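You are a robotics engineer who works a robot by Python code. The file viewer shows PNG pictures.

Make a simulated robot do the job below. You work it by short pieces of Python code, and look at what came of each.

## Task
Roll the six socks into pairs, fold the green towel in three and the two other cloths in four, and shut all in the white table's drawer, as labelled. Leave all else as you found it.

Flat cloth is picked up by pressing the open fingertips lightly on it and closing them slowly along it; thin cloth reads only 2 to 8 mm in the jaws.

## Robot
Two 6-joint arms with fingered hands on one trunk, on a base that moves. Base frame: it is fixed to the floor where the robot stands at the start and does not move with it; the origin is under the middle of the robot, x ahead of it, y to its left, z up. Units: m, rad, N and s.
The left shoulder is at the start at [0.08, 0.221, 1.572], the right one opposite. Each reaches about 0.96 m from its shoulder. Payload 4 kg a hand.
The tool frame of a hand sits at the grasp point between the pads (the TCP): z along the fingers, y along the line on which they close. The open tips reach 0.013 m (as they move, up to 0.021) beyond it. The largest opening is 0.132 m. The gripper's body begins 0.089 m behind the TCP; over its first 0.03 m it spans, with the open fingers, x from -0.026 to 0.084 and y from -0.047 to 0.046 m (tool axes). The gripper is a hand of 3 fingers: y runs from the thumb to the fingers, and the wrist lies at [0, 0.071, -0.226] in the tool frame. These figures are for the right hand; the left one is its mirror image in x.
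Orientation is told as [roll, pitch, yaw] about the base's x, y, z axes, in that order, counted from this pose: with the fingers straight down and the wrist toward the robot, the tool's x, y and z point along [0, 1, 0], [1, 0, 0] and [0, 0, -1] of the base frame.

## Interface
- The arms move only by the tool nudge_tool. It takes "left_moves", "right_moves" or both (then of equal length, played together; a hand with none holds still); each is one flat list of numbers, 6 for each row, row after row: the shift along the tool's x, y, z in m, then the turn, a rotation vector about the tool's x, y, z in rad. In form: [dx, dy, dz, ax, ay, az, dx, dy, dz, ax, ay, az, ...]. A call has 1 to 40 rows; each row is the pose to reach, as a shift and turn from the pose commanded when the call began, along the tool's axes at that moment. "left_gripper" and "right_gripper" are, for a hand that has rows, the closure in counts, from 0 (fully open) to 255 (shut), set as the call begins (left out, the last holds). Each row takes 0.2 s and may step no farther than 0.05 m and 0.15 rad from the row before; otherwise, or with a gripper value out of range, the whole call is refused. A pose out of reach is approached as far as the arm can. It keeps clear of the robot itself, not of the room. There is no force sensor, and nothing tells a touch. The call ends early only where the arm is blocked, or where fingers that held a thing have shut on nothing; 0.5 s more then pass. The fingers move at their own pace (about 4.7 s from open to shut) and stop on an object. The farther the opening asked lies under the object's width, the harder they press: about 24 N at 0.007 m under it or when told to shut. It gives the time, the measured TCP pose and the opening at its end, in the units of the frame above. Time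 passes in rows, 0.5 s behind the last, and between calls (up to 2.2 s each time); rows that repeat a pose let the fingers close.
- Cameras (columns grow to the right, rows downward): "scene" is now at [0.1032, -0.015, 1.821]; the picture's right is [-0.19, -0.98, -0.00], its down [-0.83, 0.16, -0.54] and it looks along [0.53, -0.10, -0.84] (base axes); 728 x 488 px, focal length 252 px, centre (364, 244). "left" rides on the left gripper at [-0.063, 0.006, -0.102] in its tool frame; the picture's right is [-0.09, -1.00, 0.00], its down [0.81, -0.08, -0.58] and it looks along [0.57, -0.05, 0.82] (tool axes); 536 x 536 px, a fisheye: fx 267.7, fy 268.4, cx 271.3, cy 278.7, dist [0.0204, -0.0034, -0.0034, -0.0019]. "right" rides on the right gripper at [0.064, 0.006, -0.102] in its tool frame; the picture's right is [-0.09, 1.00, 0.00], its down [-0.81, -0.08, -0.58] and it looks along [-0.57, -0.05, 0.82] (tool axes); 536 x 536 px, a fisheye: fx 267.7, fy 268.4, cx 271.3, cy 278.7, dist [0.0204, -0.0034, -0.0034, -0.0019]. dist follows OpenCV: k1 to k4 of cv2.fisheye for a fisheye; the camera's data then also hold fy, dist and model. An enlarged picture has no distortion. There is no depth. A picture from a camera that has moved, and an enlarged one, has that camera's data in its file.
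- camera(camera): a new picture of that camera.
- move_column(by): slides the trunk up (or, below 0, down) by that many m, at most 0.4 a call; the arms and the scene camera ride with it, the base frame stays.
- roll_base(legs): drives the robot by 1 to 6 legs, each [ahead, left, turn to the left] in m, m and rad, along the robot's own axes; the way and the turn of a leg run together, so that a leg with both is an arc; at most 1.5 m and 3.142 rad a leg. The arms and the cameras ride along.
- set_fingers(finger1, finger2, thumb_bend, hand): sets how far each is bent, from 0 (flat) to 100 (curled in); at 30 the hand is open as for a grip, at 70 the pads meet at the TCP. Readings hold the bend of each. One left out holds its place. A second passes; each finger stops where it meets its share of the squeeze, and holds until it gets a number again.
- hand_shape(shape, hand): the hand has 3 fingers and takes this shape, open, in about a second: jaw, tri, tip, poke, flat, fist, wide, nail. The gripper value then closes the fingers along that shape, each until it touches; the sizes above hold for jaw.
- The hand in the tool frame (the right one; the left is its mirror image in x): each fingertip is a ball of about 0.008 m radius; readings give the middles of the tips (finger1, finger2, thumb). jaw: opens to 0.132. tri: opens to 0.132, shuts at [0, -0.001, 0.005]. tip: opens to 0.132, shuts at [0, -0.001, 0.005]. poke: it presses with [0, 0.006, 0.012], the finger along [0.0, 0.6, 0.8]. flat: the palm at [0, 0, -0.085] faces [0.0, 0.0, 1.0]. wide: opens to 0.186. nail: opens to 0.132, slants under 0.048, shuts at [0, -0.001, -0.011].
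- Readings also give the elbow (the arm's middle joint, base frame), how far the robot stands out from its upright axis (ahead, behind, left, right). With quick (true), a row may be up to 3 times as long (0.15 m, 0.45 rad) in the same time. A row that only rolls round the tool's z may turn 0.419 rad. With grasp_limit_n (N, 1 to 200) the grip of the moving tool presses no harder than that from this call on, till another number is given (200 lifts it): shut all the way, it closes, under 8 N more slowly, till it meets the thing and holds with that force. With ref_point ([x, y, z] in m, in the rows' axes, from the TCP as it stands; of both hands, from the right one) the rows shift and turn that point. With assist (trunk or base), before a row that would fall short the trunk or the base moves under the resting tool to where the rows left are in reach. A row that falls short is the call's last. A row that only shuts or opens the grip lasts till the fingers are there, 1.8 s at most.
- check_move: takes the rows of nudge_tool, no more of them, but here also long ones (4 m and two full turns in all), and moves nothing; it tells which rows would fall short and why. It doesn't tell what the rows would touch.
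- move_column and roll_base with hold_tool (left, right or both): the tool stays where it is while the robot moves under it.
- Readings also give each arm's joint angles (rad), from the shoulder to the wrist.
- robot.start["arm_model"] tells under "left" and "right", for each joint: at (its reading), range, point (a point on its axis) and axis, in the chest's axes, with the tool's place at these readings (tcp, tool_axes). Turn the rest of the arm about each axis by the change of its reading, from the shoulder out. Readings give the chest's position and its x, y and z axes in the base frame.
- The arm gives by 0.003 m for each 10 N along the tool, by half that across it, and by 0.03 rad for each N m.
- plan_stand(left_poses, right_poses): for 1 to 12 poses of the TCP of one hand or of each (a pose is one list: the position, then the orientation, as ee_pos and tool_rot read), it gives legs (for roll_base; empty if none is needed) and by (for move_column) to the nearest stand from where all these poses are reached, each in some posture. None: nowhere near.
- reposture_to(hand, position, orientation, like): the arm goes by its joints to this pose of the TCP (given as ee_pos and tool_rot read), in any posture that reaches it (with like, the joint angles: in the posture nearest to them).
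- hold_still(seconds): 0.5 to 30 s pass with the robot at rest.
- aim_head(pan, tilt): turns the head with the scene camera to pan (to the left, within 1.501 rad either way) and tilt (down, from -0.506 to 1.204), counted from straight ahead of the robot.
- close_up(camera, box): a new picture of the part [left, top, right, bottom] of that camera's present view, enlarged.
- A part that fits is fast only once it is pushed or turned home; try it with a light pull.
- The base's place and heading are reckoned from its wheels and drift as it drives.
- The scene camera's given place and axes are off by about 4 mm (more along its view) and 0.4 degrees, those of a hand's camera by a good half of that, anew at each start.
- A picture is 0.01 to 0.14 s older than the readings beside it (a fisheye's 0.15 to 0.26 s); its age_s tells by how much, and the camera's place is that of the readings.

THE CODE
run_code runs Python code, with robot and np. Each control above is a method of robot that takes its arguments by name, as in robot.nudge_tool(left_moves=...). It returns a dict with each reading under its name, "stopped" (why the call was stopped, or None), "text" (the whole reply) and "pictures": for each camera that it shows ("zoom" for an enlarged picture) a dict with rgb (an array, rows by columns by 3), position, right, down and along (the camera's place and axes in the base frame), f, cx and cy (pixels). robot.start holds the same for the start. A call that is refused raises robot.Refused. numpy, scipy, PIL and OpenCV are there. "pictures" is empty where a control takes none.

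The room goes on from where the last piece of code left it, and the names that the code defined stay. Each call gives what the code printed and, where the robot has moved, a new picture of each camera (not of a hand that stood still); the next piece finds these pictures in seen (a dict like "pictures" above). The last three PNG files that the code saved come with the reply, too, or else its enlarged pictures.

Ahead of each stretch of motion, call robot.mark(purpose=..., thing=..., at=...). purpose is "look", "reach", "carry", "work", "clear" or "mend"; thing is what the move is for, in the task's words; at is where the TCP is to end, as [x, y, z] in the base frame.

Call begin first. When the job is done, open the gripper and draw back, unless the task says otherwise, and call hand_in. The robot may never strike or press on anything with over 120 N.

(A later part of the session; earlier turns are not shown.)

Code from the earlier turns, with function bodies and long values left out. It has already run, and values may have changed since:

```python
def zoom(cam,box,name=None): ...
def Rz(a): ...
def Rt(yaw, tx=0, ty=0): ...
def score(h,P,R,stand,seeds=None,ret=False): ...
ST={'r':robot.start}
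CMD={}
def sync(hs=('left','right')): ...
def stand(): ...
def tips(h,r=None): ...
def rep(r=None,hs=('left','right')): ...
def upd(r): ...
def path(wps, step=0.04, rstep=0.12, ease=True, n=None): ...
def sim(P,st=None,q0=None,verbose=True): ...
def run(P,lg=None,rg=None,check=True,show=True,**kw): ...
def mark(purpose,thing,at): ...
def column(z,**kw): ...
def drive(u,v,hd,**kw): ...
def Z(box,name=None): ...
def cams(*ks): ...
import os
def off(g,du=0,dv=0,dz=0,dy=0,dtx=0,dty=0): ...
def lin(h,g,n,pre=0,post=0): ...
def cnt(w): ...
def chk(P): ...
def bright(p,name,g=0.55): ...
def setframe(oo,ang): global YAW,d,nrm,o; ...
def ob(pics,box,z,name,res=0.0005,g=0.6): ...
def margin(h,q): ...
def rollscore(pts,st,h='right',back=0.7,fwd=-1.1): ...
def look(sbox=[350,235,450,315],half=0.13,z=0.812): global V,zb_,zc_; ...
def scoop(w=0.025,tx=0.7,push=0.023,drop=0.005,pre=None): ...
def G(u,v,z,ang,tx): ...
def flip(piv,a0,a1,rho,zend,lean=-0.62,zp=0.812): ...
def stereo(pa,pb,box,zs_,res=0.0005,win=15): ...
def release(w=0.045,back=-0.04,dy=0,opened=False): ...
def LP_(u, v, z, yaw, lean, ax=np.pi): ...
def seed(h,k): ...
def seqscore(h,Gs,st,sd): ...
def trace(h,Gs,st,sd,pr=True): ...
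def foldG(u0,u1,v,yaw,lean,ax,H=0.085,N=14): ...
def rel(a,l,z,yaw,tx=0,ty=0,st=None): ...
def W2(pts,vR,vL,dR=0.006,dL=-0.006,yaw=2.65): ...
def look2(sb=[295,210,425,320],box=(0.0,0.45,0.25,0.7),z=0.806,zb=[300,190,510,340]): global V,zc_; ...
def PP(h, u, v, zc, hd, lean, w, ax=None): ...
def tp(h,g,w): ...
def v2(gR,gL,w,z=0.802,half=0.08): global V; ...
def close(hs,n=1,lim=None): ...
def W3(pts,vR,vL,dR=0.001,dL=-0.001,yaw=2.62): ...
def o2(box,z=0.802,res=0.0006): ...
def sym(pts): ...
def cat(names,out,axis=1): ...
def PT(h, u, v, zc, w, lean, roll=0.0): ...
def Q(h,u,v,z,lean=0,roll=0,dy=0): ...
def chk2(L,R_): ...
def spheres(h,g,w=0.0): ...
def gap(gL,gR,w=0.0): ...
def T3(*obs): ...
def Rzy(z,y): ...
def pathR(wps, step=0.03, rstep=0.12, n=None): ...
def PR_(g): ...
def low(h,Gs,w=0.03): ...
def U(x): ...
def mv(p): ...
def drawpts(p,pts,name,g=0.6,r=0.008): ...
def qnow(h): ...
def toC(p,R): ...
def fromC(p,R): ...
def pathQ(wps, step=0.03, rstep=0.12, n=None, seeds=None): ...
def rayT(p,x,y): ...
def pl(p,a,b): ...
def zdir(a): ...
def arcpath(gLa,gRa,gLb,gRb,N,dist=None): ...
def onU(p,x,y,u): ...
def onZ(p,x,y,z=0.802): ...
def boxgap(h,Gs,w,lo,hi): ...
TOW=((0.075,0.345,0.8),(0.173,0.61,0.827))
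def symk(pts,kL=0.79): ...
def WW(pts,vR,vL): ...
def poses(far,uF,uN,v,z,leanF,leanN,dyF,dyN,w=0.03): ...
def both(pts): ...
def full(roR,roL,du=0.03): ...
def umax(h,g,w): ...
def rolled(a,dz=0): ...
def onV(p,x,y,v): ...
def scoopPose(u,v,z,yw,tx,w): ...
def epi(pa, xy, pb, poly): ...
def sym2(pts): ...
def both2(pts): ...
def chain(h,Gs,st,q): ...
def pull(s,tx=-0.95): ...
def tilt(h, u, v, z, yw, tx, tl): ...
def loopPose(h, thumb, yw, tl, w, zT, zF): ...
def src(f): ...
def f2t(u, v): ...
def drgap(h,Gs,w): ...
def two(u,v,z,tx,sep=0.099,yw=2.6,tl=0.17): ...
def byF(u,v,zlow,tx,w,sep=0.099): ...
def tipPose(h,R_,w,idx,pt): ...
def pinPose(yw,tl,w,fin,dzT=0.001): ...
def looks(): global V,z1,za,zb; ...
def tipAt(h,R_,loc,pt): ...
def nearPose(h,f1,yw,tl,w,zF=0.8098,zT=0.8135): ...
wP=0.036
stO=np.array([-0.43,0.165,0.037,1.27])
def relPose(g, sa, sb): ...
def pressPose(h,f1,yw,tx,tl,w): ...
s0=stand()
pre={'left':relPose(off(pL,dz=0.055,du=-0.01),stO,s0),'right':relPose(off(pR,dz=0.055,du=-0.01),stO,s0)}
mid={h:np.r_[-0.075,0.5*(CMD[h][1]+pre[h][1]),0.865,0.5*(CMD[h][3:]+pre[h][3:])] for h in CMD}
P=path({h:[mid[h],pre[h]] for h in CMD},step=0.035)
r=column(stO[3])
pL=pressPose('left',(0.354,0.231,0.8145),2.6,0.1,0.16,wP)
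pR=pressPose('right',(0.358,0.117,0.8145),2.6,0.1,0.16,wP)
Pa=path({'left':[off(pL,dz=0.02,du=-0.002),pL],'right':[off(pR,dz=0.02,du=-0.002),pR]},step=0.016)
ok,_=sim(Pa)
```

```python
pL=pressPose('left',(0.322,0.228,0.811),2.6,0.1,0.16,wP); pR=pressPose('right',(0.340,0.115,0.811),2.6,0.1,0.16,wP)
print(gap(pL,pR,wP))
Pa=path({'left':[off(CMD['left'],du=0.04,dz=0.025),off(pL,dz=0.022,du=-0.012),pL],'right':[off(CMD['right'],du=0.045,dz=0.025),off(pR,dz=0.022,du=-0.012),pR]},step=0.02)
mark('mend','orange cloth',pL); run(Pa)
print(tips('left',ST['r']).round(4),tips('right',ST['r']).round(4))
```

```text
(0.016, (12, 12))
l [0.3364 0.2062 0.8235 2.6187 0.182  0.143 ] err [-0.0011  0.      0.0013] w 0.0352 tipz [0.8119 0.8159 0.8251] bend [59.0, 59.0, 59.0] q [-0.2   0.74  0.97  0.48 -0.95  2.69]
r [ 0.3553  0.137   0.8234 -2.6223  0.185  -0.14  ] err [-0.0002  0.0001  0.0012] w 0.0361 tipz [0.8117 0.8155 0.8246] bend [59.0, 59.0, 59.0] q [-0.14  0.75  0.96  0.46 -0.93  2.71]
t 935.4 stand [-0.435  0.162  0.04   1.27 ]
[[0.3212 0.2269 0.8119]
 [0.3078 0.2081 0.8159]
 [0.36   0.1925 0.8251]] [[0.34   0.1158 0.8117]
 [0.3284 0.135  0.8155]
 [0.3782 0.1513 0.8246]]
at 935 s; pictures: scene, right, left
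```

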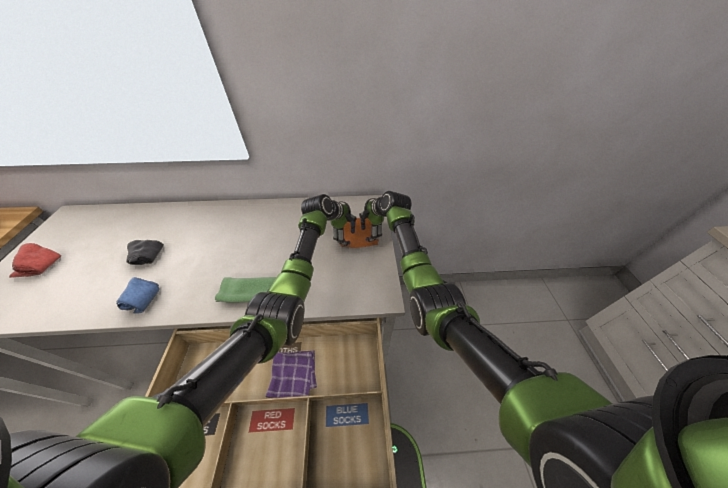

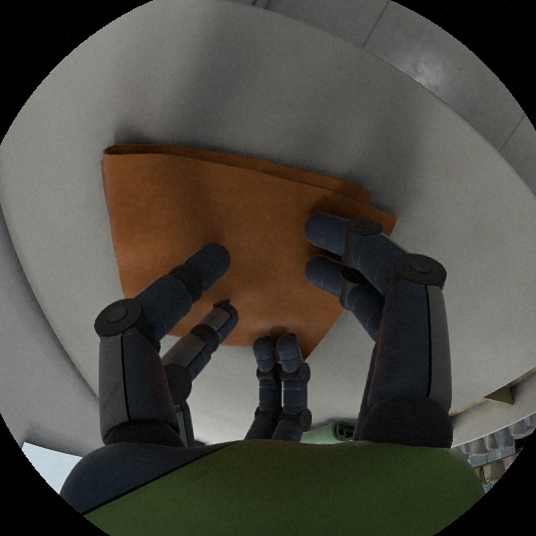

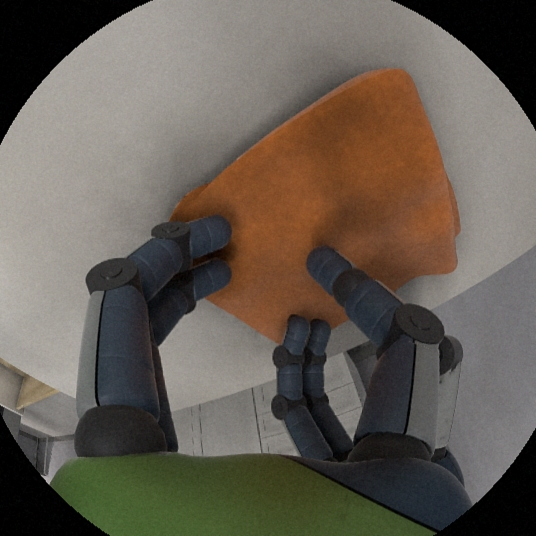

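```python
mark('carry','orange cloth',off(pL,du=-0.115))
run(path({'left':[off(pL,du=-0.116,dv=0.002,dz=-0.0007)],'right':[off(pR,du=-0.129,dv=0.001,dz=-0.0007)]},step=0.016))
V=cams(); o2((0.14,0.40,0.04,0.30),z=0.804,res=0.0005)
```

```text
l [0.2214 0.2078 0.8231 2.6187 0.183  0.138 ] err [-0.0002 -0.0003  0.0016] w 0.0353 tipz [0.8115 0.8154 0.8248] bend [60.0, 59.0, 59.0] q [-0.23  0.4   1.55  0.4  -1.15  2.83]
r [ 0.2272  0.1378  0.8236 -2.6203  0.187  -0.136 ] err [ 0.0006 -0.0001  0.0021] w 0.0359 tipz [0.8132 0.8156 0.8248] bend [59.0, 59.0, 59.0] q [-0.18  0.37  1.59  0.36 -1.14  2.88]
t 937.9 stand [-0.435  0.162  0.04   1.27 ]
at 938 s; pictures: scene, right, left, h.png
```

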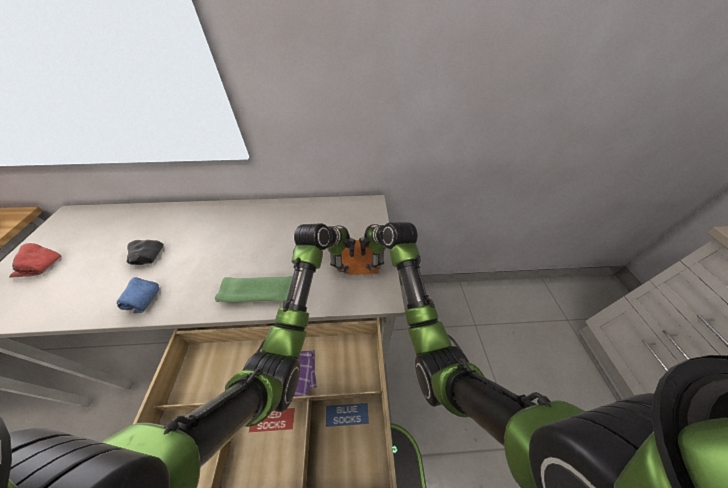

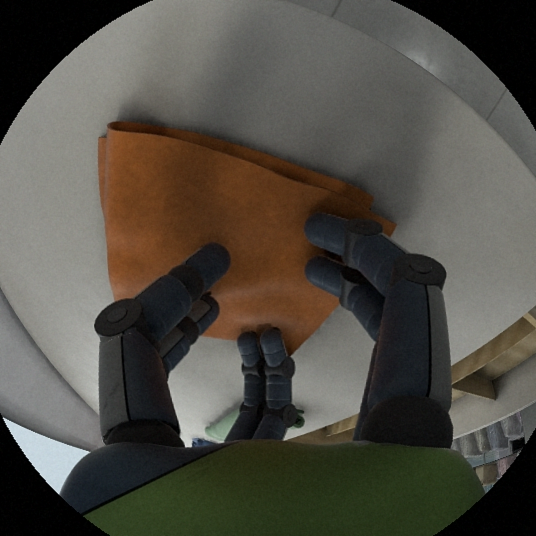

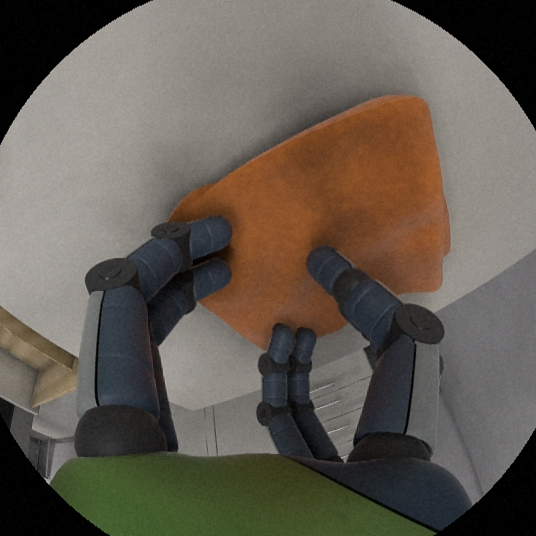

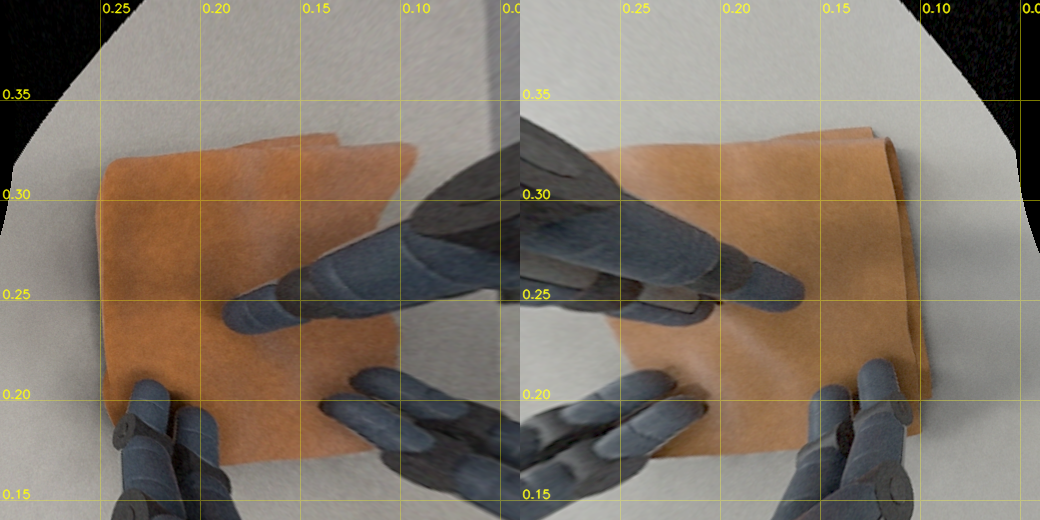

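```python
gL=loopPose('left',(0.333,0.214),2.6,0.17,wP,0.8095,0.8125); gR=loopPose('right',(0.343,0.151),2.6,0.17,wP,0.8095,0.8125)
print(gL.round(3),gR.round(3),gap(gL,gR,wP),gap(gL,gR,0)); print(tp('left',gL,wP).round(4),tp('right',gR,wP).round(4))
Pa=path({'left':[off(CMD['left'],du=0.006,dz=0.022),off(gL,dz=0.038,du=-0.03),off(gL,dz=0.022)],'right':[off(CMD['right'],du=0.006,dz=0.022),off(gR,dz=0.038,du=-0.03),off(gR,dz=0.022)]},step=0.022)
ok,_=sim(Pa); print(min(gap(a,b,wP)[0] for a,b in zip(Pa['left'],Pa['right'])))
```

```text
[ 0.311  0.228  0.815  2.587 -0.043  0.146] [ 0.321  0.137  0.815 -2.587 -0.043 -0.146] (0.02, (3, 3)) (0.02, (3, 3))
[[0.2949 0.2514 0.809 ]
 [0.2825 0.2311 0.8125]
 [0.3329 0.2139 0.8085]] [[0.3049 0.1136 0.809 ]
 [0.2925 0.1339 0.8125]
 [0.3429 0.1511 0.8085]]
 sim left rows 7 margin,row,joint (np.float64(0.15), 1, 5) max dq 0.16 lowest elbow/wrist 0.943  [] end [-0.19  0.84  0.88  0.38 -1.17  2.75]
 sim right rows 7 margin,row,joint (np.float64(0.11), 1, 5) max dq 0.17 lowest elbow/wrist 0.939  [] end [-0.16  0.83  0.9   0.35 -1.16  2.8 ]
0.013
at 938 s; pictures: none, as the robot has not moved
```

```python
mark('reach','orange cloth',gL); run(Pa)
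V=cams(); o2((0.15,0.39,0.05,0.29),z=0.806,res=0.00045)
za=zoom('right',[130,130,400,400],'za.png'); zb=zoom('left',[140,130,410,400],'zb.png'); bright(za,'za.png',0.55); bright(zb,'zb.png',0.8)
cat(['zb.png','za.png'],'h2.png'); os.remove('za.png'); os.remove('zb.png')
```

```text
l [ 0.3111  0.2282  0.8367  2.5877 -0.047   0.147 ] err [-0.0002  0.0001  0.0001] w 0.0355 tipz [0.8315 0.8352 0.8321] bend [59.0, 59.0, 59.0] q [-0.19  0.83  0.92  0.38 -1.19  2.75]
r [ 0.3215  0.1365  0.8364 -2.5853 -0.045  -0.147 ] err [ 0.0001 -0.0004 -0.0002] w 0.0361 tipz [0.8318 0.8343 0.8314] bend [59.0, 59.0, 59.0] q [-0.17  0.82  0.94  0.34 -1.18  2.81]
t 939.8 stand [-0.435  0.162  0.04   1.27 ]
at 940 s; pictures: scene, right, left, h.png, h2.png
```

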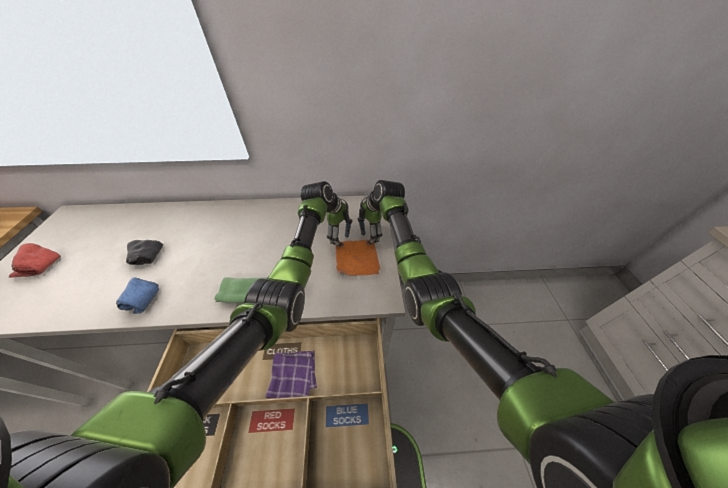

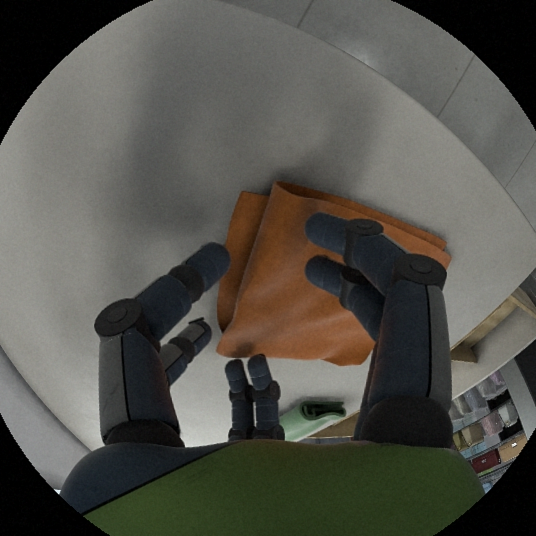

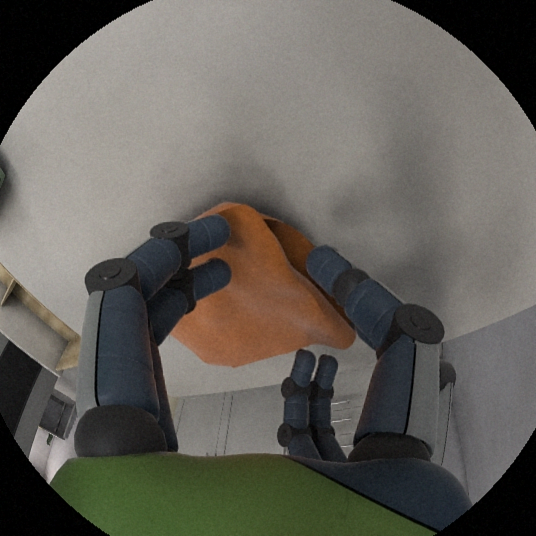

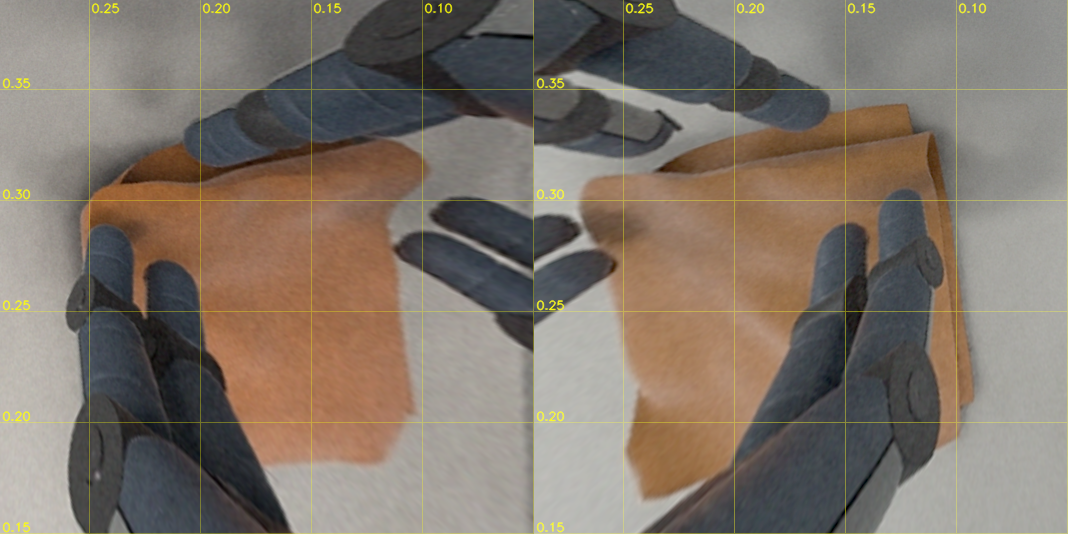

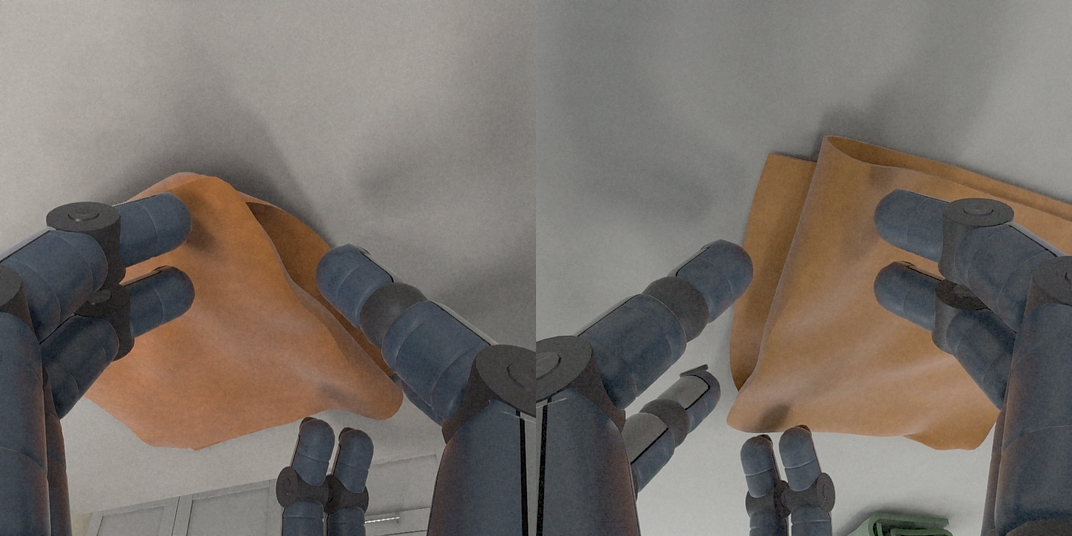

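```python
w2=0.042
gL=loopPose('left',(0.334,0.209),2.6,0.15,w2,0.8092,0.8118); gR=loopPose('right',(0.351,0.153),2.6,0.15,w2,0.8092,0.8118)
print(gL.round(3),gR.round(3),gap(gL,gR,w2),gap(gL,gR,0)); print(tp('left',gL,w2).round(4),tp('right',gR,w2).round(4))
Pa={'left':np.array([off(gL,dz=0.02),off(gL,dz=0.012),off(gL,dz=0.004),gL]),'right':np.array([off(gR,dz=0.02),off(gR,dz=0.012),off(gR,dz=0.004),gR])}
ok,_=sim(Pa)
if ok and gap(gL,gR,w2)[0]>0.006:
    run(Pa,lg=cnt(w2),rg=cnt(w2))
    print(tips('left',ST['r']).round(4),tips('right',ST['r']).round(4))
    za=zoom('right',[130,130,400,400],'za.png'); zb=zoom('left',[140,130,410,400],'zb.png'); bright(za,'za.png',0.55); bright(zb,'zb.png',0.8)
    cat(['zb.png','za.png'],'h2.png'); os.remove('za.png'); os.remove('zb.png')
```

```text
[ 0.31   0.225  0.814  2.591 -0.034  0.128] [ 0.327  0.137  0.814 -2.591 -0.034 -0.128] (0.015, (3, 3)) (0.015, (3, 3))
[[0.2907 0.2494 0.8086]
 [0.2783 0.2291 0.8117]
 [0.3339 0.2089 0.8082]] [[0.3077 0.1126 0.8086]
 [0.2953 0.1329 0.8117]
 [0.3509 0.1531 0.8082]]
 sim left rows 4 margin,row,joint (np.float64(0.24), 0, 5) max dq 0.02 lowest elbow/wrist 1.040  [] end [-0.21  0.81  0.87  0.37 -1.11  2.74]
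 sim right rows 4 margin,row,joint (np.float64(0.2), 0, 5) max dq 0.04 lowest elbow/wrist 1.043  [] end [-0.17  0.83  0.84  0.35 -1.08  2.78]
l [ 0.3086  0.2244  0.816   2.5877 -0.037   0.129 ] err [-0.0011 -0.0001  0.0019] w 0.0414 tipz [0.8107 0.8142 0.8108] bend [57.0, 57.0, 58.0] q [-0.2   0.81  0.89  0.37 -1.13  2.74]
r [ 0.3268  0.1377  0.8169 -2.5873 -0.037  -0.127 ] err [0.0001 0.0002 0.0028] w 0.0426 tipz [0.8116 0.8141 0.812 ] bend [57.0, 57.0, 57.0] q [-0.17  0.83  0.85  0.34 -1.09  2.78]
t 940.9 stand [-0.435  0.162  0.04   1.27 ]
[[0.2893 0.2491 0.8107]
 [0.2773 0.2295 0.8142]
 [0.3334 0.2094 0.8108]] [[0.3075 0.1131 0.8116]
 [0.2958 0.1325 0.8141]
 [0.3515 0.153  0.812 ]]
at 941 s; pictures: scene, right, left, h2.png
```

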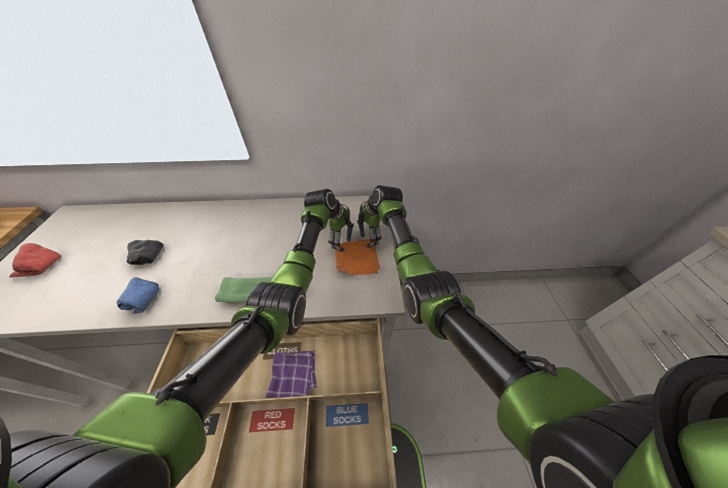

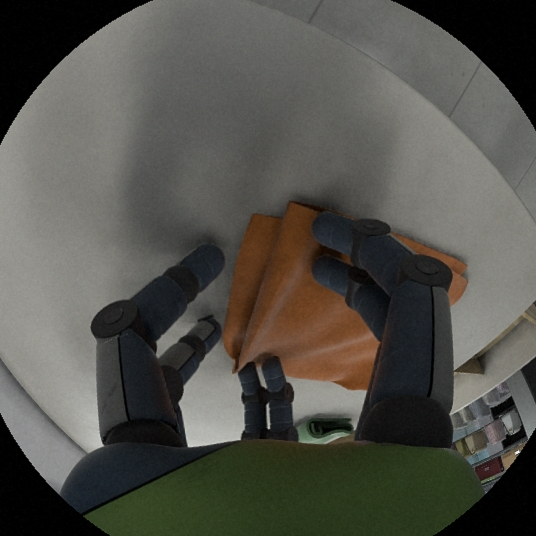

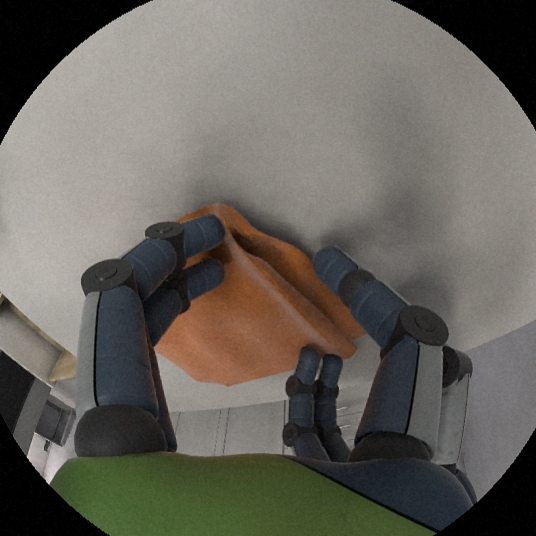

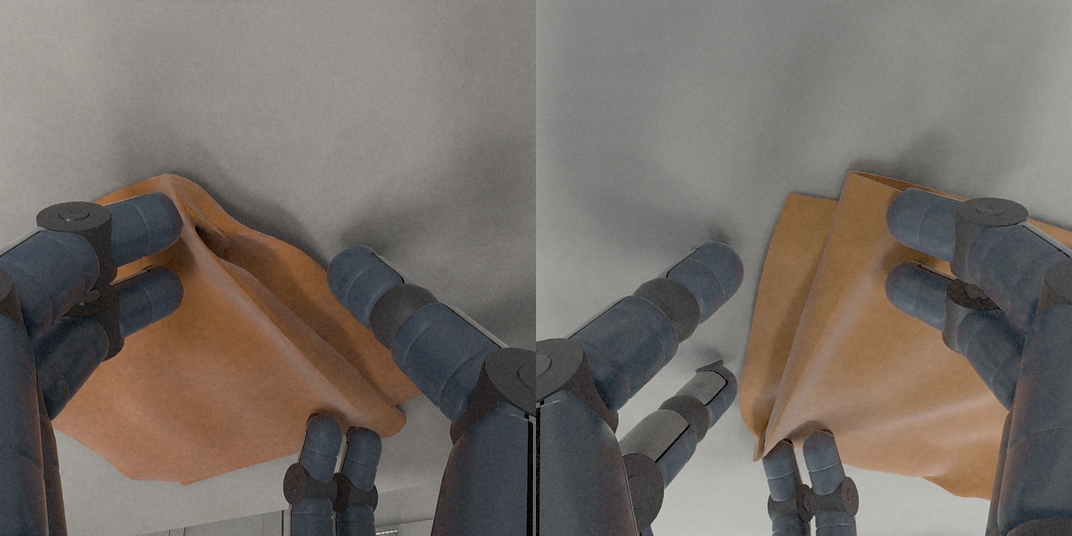

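```python
def levelPose(h,f1,yw,tl,w,zT,zF):
    best=None; loc=np.array(ST['r'][h+'_fingertips']); s=1 if h=='right' else -1
    F1=np.array([s*0.012,w/2+0.008,0.005]); TH_=np.array([0,-(w/2+0.008),0.004])
    for tx in np.arange(-0.3,0.3,0.002):
        g=tilt(h,0,0,0,yw,tx,tl); R_=Rt(*g[3:]); e=abs((R_@TH_)[2]-(R_@F1)[2]-(zT-zF))
        if best is None or e<best[0]: best=(e,g,R_)
    _,g,R_=best; g=g.copy(); g[:3]=np.r_[f1,zF]-R_@F1; return g
gL=levelPose('left',(0.2907,0.2494),2.6,0.18,w2,0.8075,0.8093); gR=levelPose('right',(0.3077,0.1126),2.6,0.10,w2,0.8075,0.8100)
print(gL.round(3),gR.round(3),gap(gL,gR,w2)); print(tp('left',gL,w2).round(4),tp('right',gR,w2).round(4))
Pa={'left':lin('left',gL,2),'right':lin('right',gR,2)}; ok,_=sim(Pa)
if ok and gap(gL,gR,w2)[0]>0.006:
    mark('work','orange cloth',gL)
    run(Pa); print(tips('left',ST['r']).round(4),tips('right',ST['r']).round(4))
```

```text
[ 0.31   0.224  0.814  2.58  -0.08   0.155] [ 0.327  0.138  0.814 -2.591 -0.078 -0.086] (0.006, (3, 3))
[[0.2907 0.2494 0.8093]
 [0.2783 0.2292 0.813 ]
 [0.3335 0.2085 0.8065]] [[0.3077 0.1126 0.81  ]
 [0.2953 0.1331 0.8121]
 [0.3508 0.1531 0.8065]]
 sim left rows 2 margin,row,joint (np.float64(0.27), 0, 5) max dq 0.09 lowest elbow/wrist 1.043  [] end [-0.2   0.88  0.75  0.38 -1.11  2.72]
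 sim right rows 2 margin,row,joint (np.float64(0.21), 1, 5) max dq 0.05 lowest elbow/wrist 1.044  [] end [-0.19  0.87  0.77  0.28 -1.08  2.79]
at 941 s; pictures: none, as the robot has not moved
```

```python
gL=levelPose('left',(0.2907,0.2494),2.6,0.21,w2,0.8075,0.8093); gR=levelPose('right',(0.3077,0.1126),2.6,0.11,w2,0.8075,0.8100)
print(gap(gL,gR,w2))
Pa={'left':lin('left',gL,2),'right':lin('right',gR,2)}; print(chk(Pa))
mark('work','orange cloth',gL)
run(Pa); print(tips('left',ST['r']).round(4),tips('right',ST['r']).round(4))
```

```text
(0.009, (3, 3))
True
l [ 0.3108  0.224   0.8167  2.5767 -0.077   0.18  ] err [ 0.001  -0.0003  0.0028] w 0.0418 tipz [0.8121 0.8167 0.8107] bend [57.0, 57.0, 57.0] q [-0.19  0.88  0.76  0.41 -1.13  2.72]
r [ 0.3276  0.1384  0.817  -2.5923 -0.075  -0.093 ] err [0.0009 0.0006 0.0032] w 0.041 tipz [0.813  0.815  0.8112] bend [57.0, 57.0, 58.0] q [-0.19  0.86  0.81  0.28 -1.1   2.8 ]
t 941.9 stand [-0.435  0.162  0.04   1.27 ]
[[0.2914 0.2488 0.8121]
 [0.2795 0.2294 0.8167]
 [0.3346 0.2084 0.8107]] [[0.3085 0.1134 0.813 ]
 [0.2965 0.1332 0.815 ]
 [0.3517 0.1533 0.8112]]
at 942 s; pictures: scene
```

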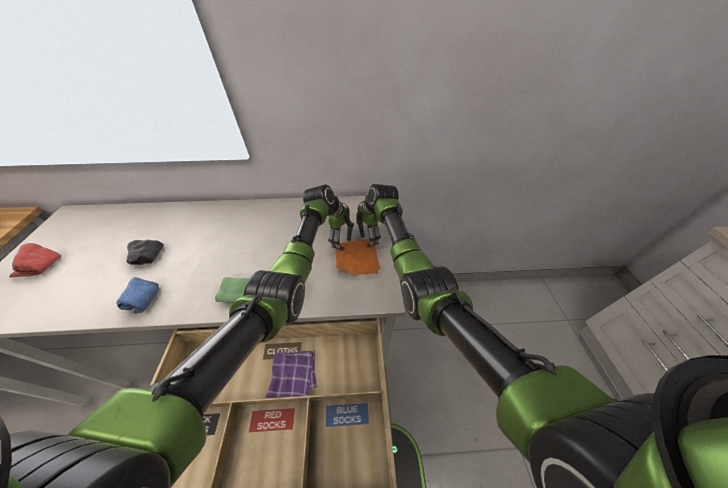

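```python
gL=levelPose('left',(0.2907,0.2494),2.6,0.19,w2,0.8095,0.8092); gR=levelPose('right',(0.3077,0.1126),2.6,0.11,w2,0.8098,0.8095)
print(gap(gL,gR,w2))
run({'left':lin('left',gL,1),'right':lin('right',gR,1)}); print(tips('left',ST['r']).round(4),tips('right',ST['r']).round(4))
close(['left','right'],n=1,lim=7)
r=upd(robot.hold_still(seconds=0.8)); rep()
print(tips('left',ST['r']).round(4),tips('right',ST['r']).round(4))
def hz(a=[130,130,400,400],b=[140,130,410,400]):
    global za,zb
    za=zoom('right',a,'za.png'); zb=zoom('left',b,'zb.png'); bright(za,'za.png',0.55); bright(zb,'zb.png',0.8)
    cat(['zb.png','za.png'],'h2.png'); os.remove('za.png'); os.remove('zb.png')
hz(); z1=Z([328,220,392,284],'z1.png')
```

```text
(0.013, (3, 3))
l [ 0.3094  0.2246  0.8164  2.5857 -0.045   0.161 ] err [-0.0003  0.0001  0.0016] w 0.0418 tipz [0.811  0.8152 0.8102] bend [58.0, 57.0, 57.0] q [-0.2   0.83  0.86  0.4  -1.13  2.73]
r [ 0.3276  0.1379  0.8164 -2.5943 -0.033  -0.089 ] err [0.001  0.0003 0.0017] w 0.0426 tipz [0.8121 0.8131 0.8112] bend [58.0, 57.0, 57.0] q [-0.18  0.82  0.88  0.3  -1.09  2.8 ]
t 942.8 stand [-0.435  0.162  0.04   1.27 ]
[[0.29   0.2492 0.811 ]
 [0.2781 0.2297 0.8152]
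 [0.3354 0.2069 0.8102]] [[0.3083 0.1132 0.8121]
 [0.2966 0.1328 0.8131]
 [0.3535 0.1545 0.8112]]
l [ 0.3094  0.2246  0.8171  2.5877 -0.047   0.161 ] err [-0.0003  0.0001  0.0023] w 0.0 tipz [0.8099 0.8131 0.8117] bend [68.0, 70.0, 70.0] q [-0.2   0.83  0.85  0.39 -1.14  2.74]
r [ 0.3279  0.1383  0.8177 -2.5923 -0.03   -0.089 ] err [0.0013 0.0007 0.003 ] w 0.0 tipz [0.8125 0.8124 0.8124] bend [69.0, 70.0, 70.0] q [-0.18  0.82  0.88  0.3  -1.09  2.8 ]
t 945.4 stand [-0.435  0.162  0.04   1.27 ]
l [ 0.3094  0.2246  0.8171  2.5877 -0.047   0.161 ] err [-0.0003  0.0001  0.0023] w 0.0 tipz [0.8099 0.8131 0.8117] bend [68.0, 70.0, 70.0] q [-0.2   0.83  0.85  0.39 -1.13  2.74]
r [ 0.3278  0.1384  0.8177 -2.5923 -0.03   -0.089 ] err [0.0011 0.0008 0.003 ] w 0.0 tipz [0.8125 0.8124 0.8124] bend [69.0, 70.0, 70.0] q [-0.18  0.81  0.89  0.3  -1.09  2.8 ]
t 946.3 stand [-0.435  0.162  0.04   1.27 ]
[[0.3042 0.24   0.8099]
 [0.2961 0.2172 0.8131]
 [0.3143 0.2206 0.8117]] [[0.3252 0.1241 0.8125]
 [0.314  0.1445 0.8124]
 [0.3333 0.1423 0.8124]]
at 946 s; pictures: scene, right, left, h2.png, z1.png
```

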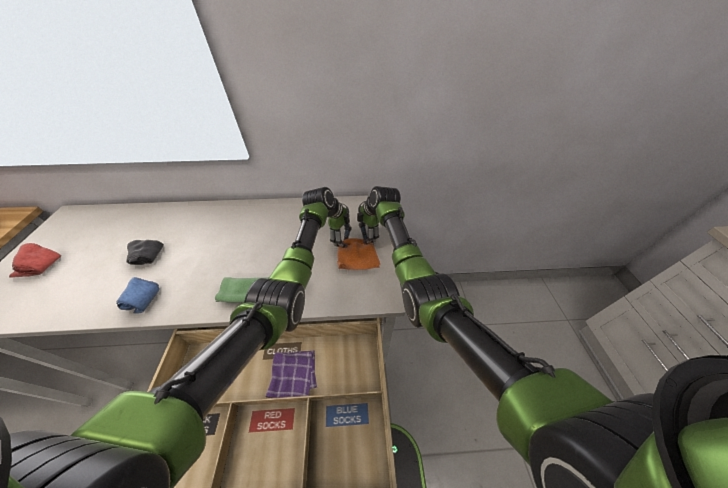

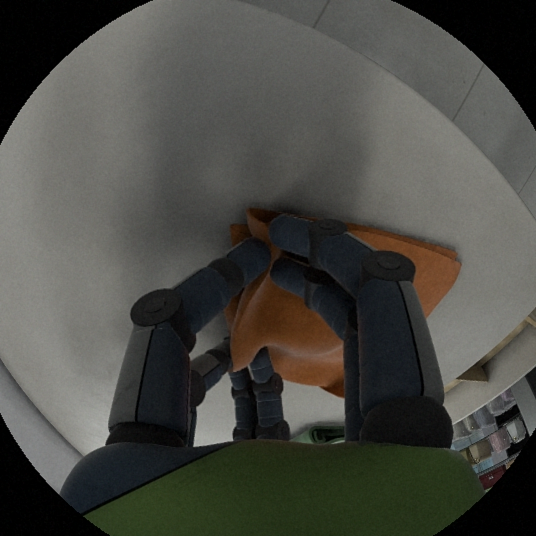

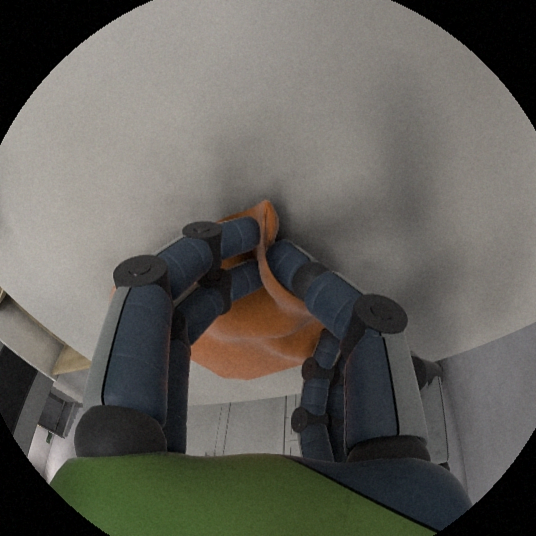

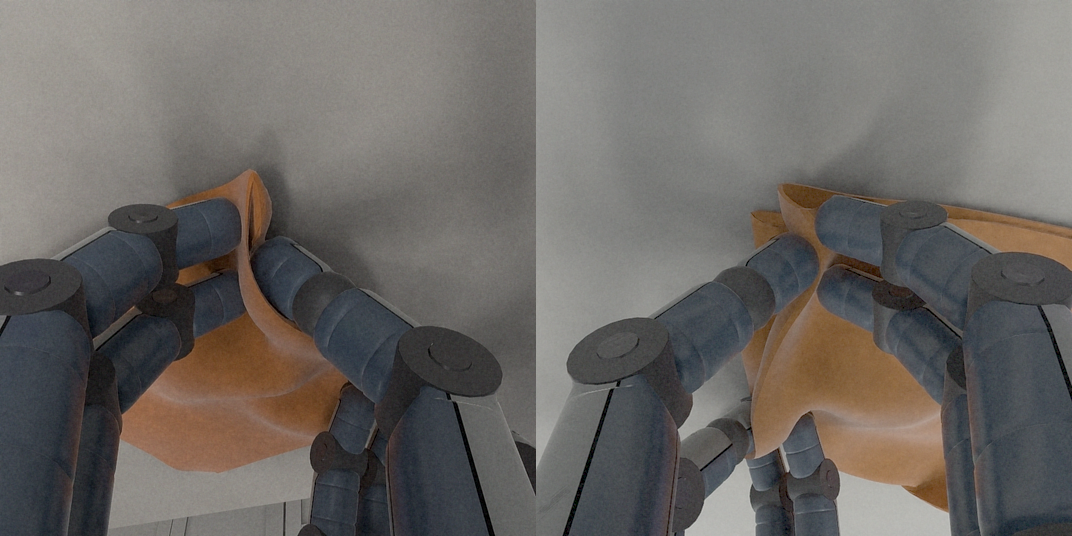

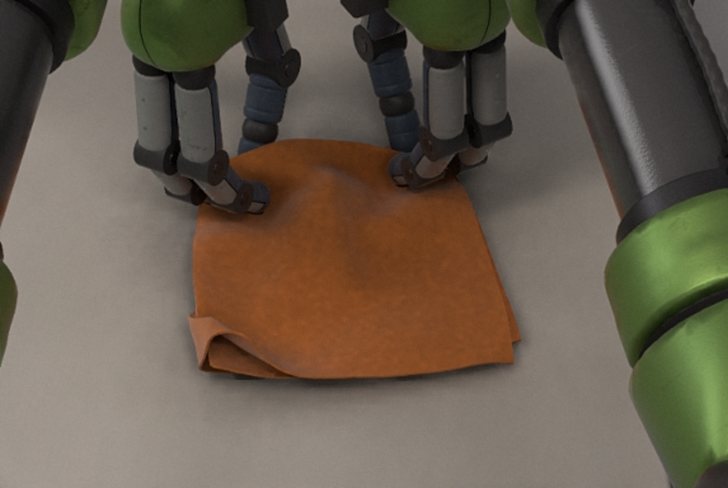

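```python
def thumbPose(h,th,yw,tx,tl,w):
    R_=Rt(*tilt(h,0,0,0,yw,tx,tl)[3:]); return tipAt(h,R_,np.array([0,-(w/2+0.008),0.004]),th)
gL1=off(gL,du=-0.006,dz=0.032)
w3=0.05
for tl in(0.15,0.22,0.3):
    g=thumbPose('right',(0.36,0.172,0.818),2.6,-0.22,tl,w3); ok,qs=sim({'right':lin('right',g,4)},verbose=False)
    print(tl,g.round(3),gap(gL1,g,w3),gap(gL1,off(g,du=-0.025,dz=-0.007),0.03),tp('right',g,w3).round(3).tolist(),ok,qs['right'].round(2))
print(onZ(za,752-536,212,0.804),onZ(za,745-536,370,0.804),onZ(za,780-536,185,0.815))
```

```text
0.15 [ 0.333  0.154  0.827 -2.577 -0.141 -0.13 ] (-0.003, (0, 3)) (0.004, (12, 14)) [[0.311, 0.127, 0.825], [0.298, 0.147, 0.828], [0.36, 0.172, 0.817]] True [-0.2   1.03  0.49  0.31 -1.04  2.78]
0.22 [ 0.333  0.154  0.825 -2.569 -0.103 -0.189] (0.007, (0, 3)) (0.009, (12, 14)) [[0.311, 0.127, 0.822], [0.298, 0.147, 0.826], [0.36, 0.172, 0.817]] True [-0.18  1.01  0.53  0.39 -1.04  2.75]
0.3 [ 0.333  0.153  0.824 -2.564 -0.06  -0.256] (0.018, (0, 3)) (0.015, (12, 14)) [[0.311, 0.126, 0.818], [0.298, 0.146, 0.824], [0.36, 0.172, 0.817]] True [-0.15  0.99  0.56  0.49 -1.04  2.71]
[0.3503 0.135  0.804 ] [0.3293 0.1987 0.804 ] [0.3481 0.1193 0.815 ]
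at 946 s; pictures: none, as the robot has not moved
```

```python
gR1=thumbPose('right',(0.354,0.172,0.820),2.6,-0.27,0.28,w3); print(gR1.round(3),gap(gL1,gR1,w3),tp('right',gR1,w3).round(3).tolist())
PR1=np.vstack([[off(gR,dz=0.008)],[off(gR,dz=0.012)]]); sv_=CMD['right'].copy(); CMD['right']=PR1[-1]; PR1=np.vstack([PR1,lin('right',gR1,7,post=1)]); CMD['right']=sv_
PL1=lin('left',gL1,6,pre=4)
P={'left':PL1,'right':PR1}; ok,_=sim(P); print([gap(a,b,0.04)[0] for a,b in zip(PL1,PR1)])
if ok:
    mark('mend','orange cloth',gR1)
    run(P,rg=cnt(w3),grasp_limit_n=12); hz(); z1=Z([328,220,392,284],'z1.png'); V=cams()
```

```text
[ 0.328  0.153  0.828 -2.553 -0.119 -0.241] (0.012, (0, 3)) [[0.305, 0.126, 0.824], [0.293, 0.146, 0.83], [0.354, 0.172, 0.819]]
 sim left rows 10 margin,row,joint (np.float64(0.23), 9, 5) max dq 0.04 lowest elbow/wrist 1.042  [] end [-0.2   0.82  0.95  0.38 -1.22  2.77]
 sim right rows 10 margin,row,joint (np.float64(0.2), 1, 5) max dq 0.09 lowest elbow/wrist 1.044  [] end [-0.16  1.03  0.49  0.44 -1.07  2.73]
[0.013, 0.014, 0.014, 0.015, 0.014, 0.012, 0.012, 0.013, 0.012, 0.012]
l [ 0.3034  0.2245  0.847   2.5877 -0.047   0.161 ] err [-0.0003 -0.0001  0.0002] w 0.0 tipz [0.8407 0.843  0.8416] bend [69.0, 69.0, 70.0] q [-0.2   0.81  0.99  0.38 -1.24  2.78]
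r [ 0.3273  0.1537  0.8274 -2.5563 -0.12   -0.239 ] err [-0.0004  0.0005 -0.0004] w 0.0498 tipz [0.824  0.8298 0.8198] bend [55.0, 55.0, 55.0] q [-0.17  0.99  0.57  0.43 -1.1   2.76]
t 949.7 stand [-0.435  0.162  0.04   1.27 ]
at 950 s; pictures: scene, right, left, h2.png, z1.png
```

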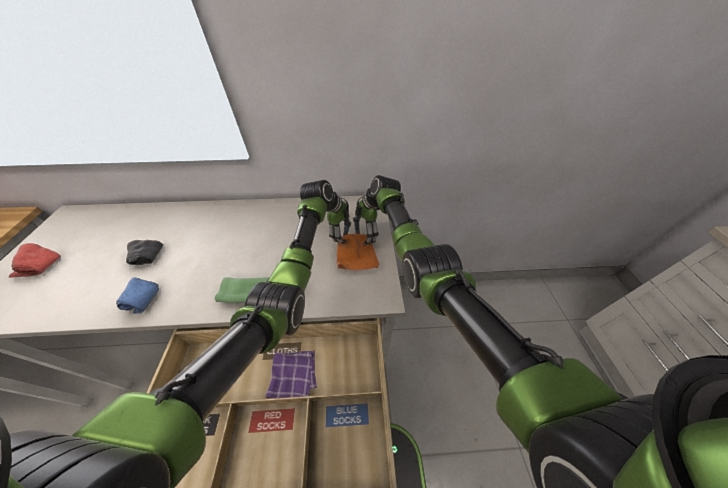

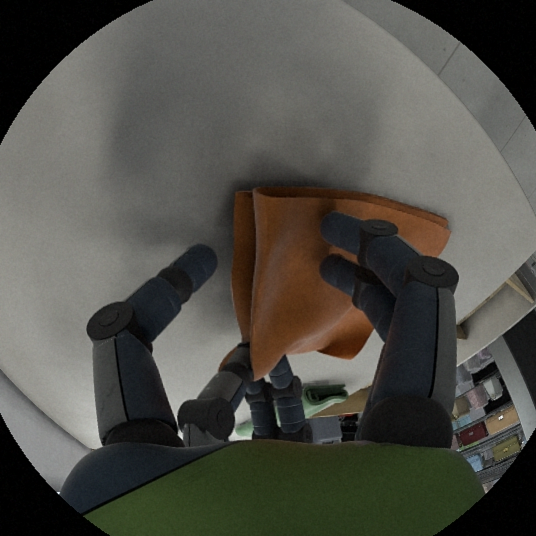

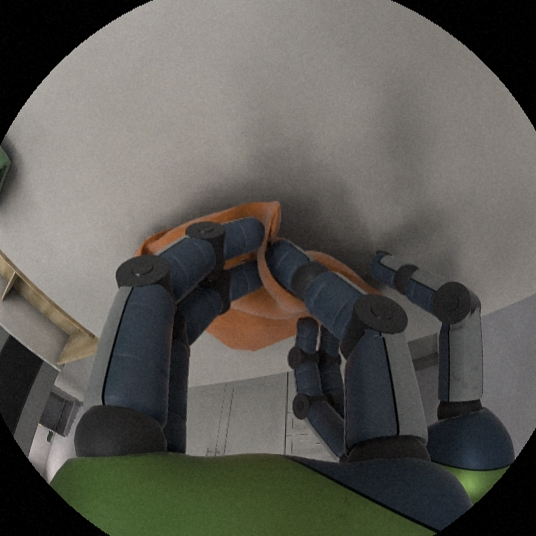

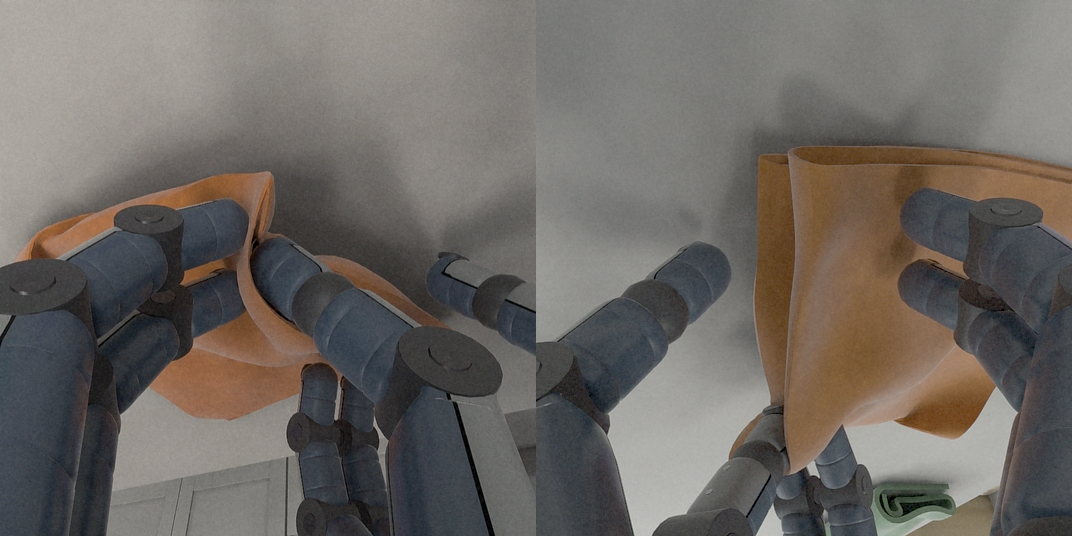

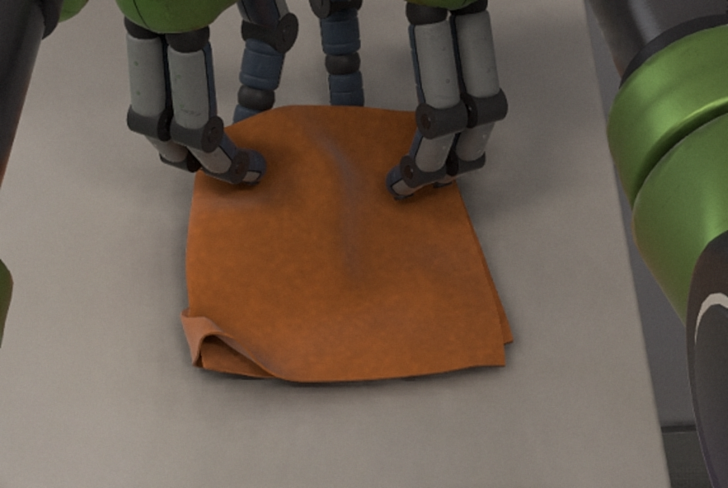

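```python
edgeR=np.array([(759,155),(757,200),(755,260),(755,320),(760,360),(770,400)],float); edgeR[:,0]-=536
edgeTop=np.array([(790,150),(793,200),(794,260),(790,320),(786,380),(785,450)],float); edgeTop[:,0]-=536
def dens(E,n=60): 
    t=np.linspace(0,len(E)-1,n); return np.c_[np.interp(t,range(len(E)),E[:,0]),np.interp(t,range(len(E)),E[:,1])]
for pt in[(335,256),(365,267),(395,288),(420,308),(443,322)]:
    for nm_,E in(('bot',edgeR),('top',edgeTop)):
        c_=[(T3((zb,*pt),(za,x,y))) for x,y in dens(E)]; b_=min(c_,key=lambda t:t[1].max()); print(pt,nm_,b_)
for z_ in(0.804,0.812,0.82): print(z_,[onZ(za,x,y,z_)[:2].tolist() for x,y in edgeR])
```

```text
(335, 256) bot (array([0.3205, 0.2082, 0.8275]), array([0., 0.]))
(335, 256) top (array([0.3161, 0.1918, 0.8063]), array([0., 0.]))
(365, 267) bot (array([0.3273, 0.1974, 0.8244]), array([0.0001, 0.0001]))
(365, 267) top (array([0.3231, 0.1715, 0.7936]), array([0., 0.]))
(395, 288) bot (array([0.3339, 0.1841, 0.8242]), array([0., 0.]))
(395, 288) top (array([0.3315, 0.1544, 0.7931]), array([0.0001, 0.0001]))
(420, 308) bot (array([0.3396, 0.1709, 0.824 ]), array([0., 0.]))
(420, 308) top (array([0.3388, 0.1417, 0.7968]), array([0.0001, 0.0001]))
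(443, 322) bot (array([0.3457, 0.1549, 0.8193]), array([0., 0.]))
(443, 322) top (array([0.3447, 0.1346, 0.8024]), array([0.0014, 0.0014]))
0.804 [[0.3508, 0.1384], [0.3458, 0.1518], [0.3375, 0.1738], [0.3259, 0.2023], [0.3139, 0.2264], [0.2961, 0.2564]]
0.812 [[0.3528, 0.1344], [0.3483, 0.1468], [0.3406, 0.1671], [0.3298, 0.1936], [0.3187, 0.2158], [0.3023, 0.2436]]
0.82 [[0.3549, 0.1304], [0.3507, 0.1418], [0.3437, 0.1605], [0.3338, 0.1848], [0.3235, 0.2053], [0.3084, 0.2308]]
at 950 s; pictures: none, as the robot has not moved
```

```python
gA1=thumbPose('right',(0.353,0.172,0.8125),2.6,-0.33,0.28,w3)
gA2=thumbPose('right',(0.341,0.166,0.812),2.6,-0.33,0.27,w3)
gA3=thumbPose('right',(0.331,0.154,0.8145),2.6,-0.12,0.22,0.002)
for g,w in((gA1,w3),(gA2,w3),(gA3,0.002)): print(g.round(3),gap(gL1,g,w),tp('right',g,w).round(3).tolist())
P={'right':np.array([0.5*(gR1+gA1),gA1,0.5*(gA1+gA2),gA2])}; ok,_=sim(P)
if ok:
    run(P); hz()
```

```text
[ 0.327  0.153  0.822 -2.539 -0.178 -0.243] (0.009, (0, 3)) [[0.305, 0.125, 0.82], [0.293, 0.145, 0.826], [0.353, 0.172, 0.812]]
[ 0.315  0.147  0.822 -2.54  -0.183 -0.235] (0.013, (0, 3)) [[0.293, 0.119, 0.82], [0.281, 0.139, 0.826], [0.341, 0.166, 0.811]]
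[ 0.324  0.149  0.818 -2.588 -0.005 -0.188] (0.022, (0, 3)) [[0.322, 0.135, 0.811], [0.309, 0.155, 0.816], [0.331, 0.154, 0.814]]
 sim right rows 4 margin,row,joint (np.float64(0.15), 1, 2) max dq 0.22 lowest elbow/wrist 1.054 BAD [(1, np.float64(0.005))] end [-0.17  1.03  0.49  0.41 -1.12  2.75]
at 950 s; pictures: none, as the robot has not moved
```

```python
gA1=thumbPose('right',(0.352,0.172,0.8125),2.6,-0.27,0.27,w3)
gA2=thumbPose('right',(0.341,0.166,0.812),2.6,-0.31,0.26,w3)
P={'right':np.array([0.5*(gR1+gA1),gA1,0.5*(gA1+gA2),gA2])}; ok,_=sim(P); print(chk(P),[gap(gL1,g,w3)[0] for g in P['right']])
if ok:
    run(P); hz(); print(tips('right',ST['r']).round(4))
```

```text
sim right rows 4 margin,row,joint (np.float64(0.24), 3, 5) max dq 0.06 lowest elbow/wrist 1.050  [] end [-0.17  0.99  0.55  0.4  -1.13  2.76]
True [0.011, 0.011, 0.012, 0.013]
r [ 0.3152  0.1476  0.8215 -2.5513 -0.171  -0.223 ] err [0.     0.0002 0.0001] w 0.05 tipz [0.82   0.8253 0.8122] bend [55.0, 55.0, 55.0] q [-0.17  0.97  0.6   0.39 -1.15  2.78]
t 951.1 stand [-0.435  0.162  0.04   1.27 ]
[[0.2931 0.1198 0.82  ]
 [0.2807 0.1399 0.8253]
 [0.3418 0.1664 0.8122]]
at 951 s; pictures: scene, right, h2.png
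```

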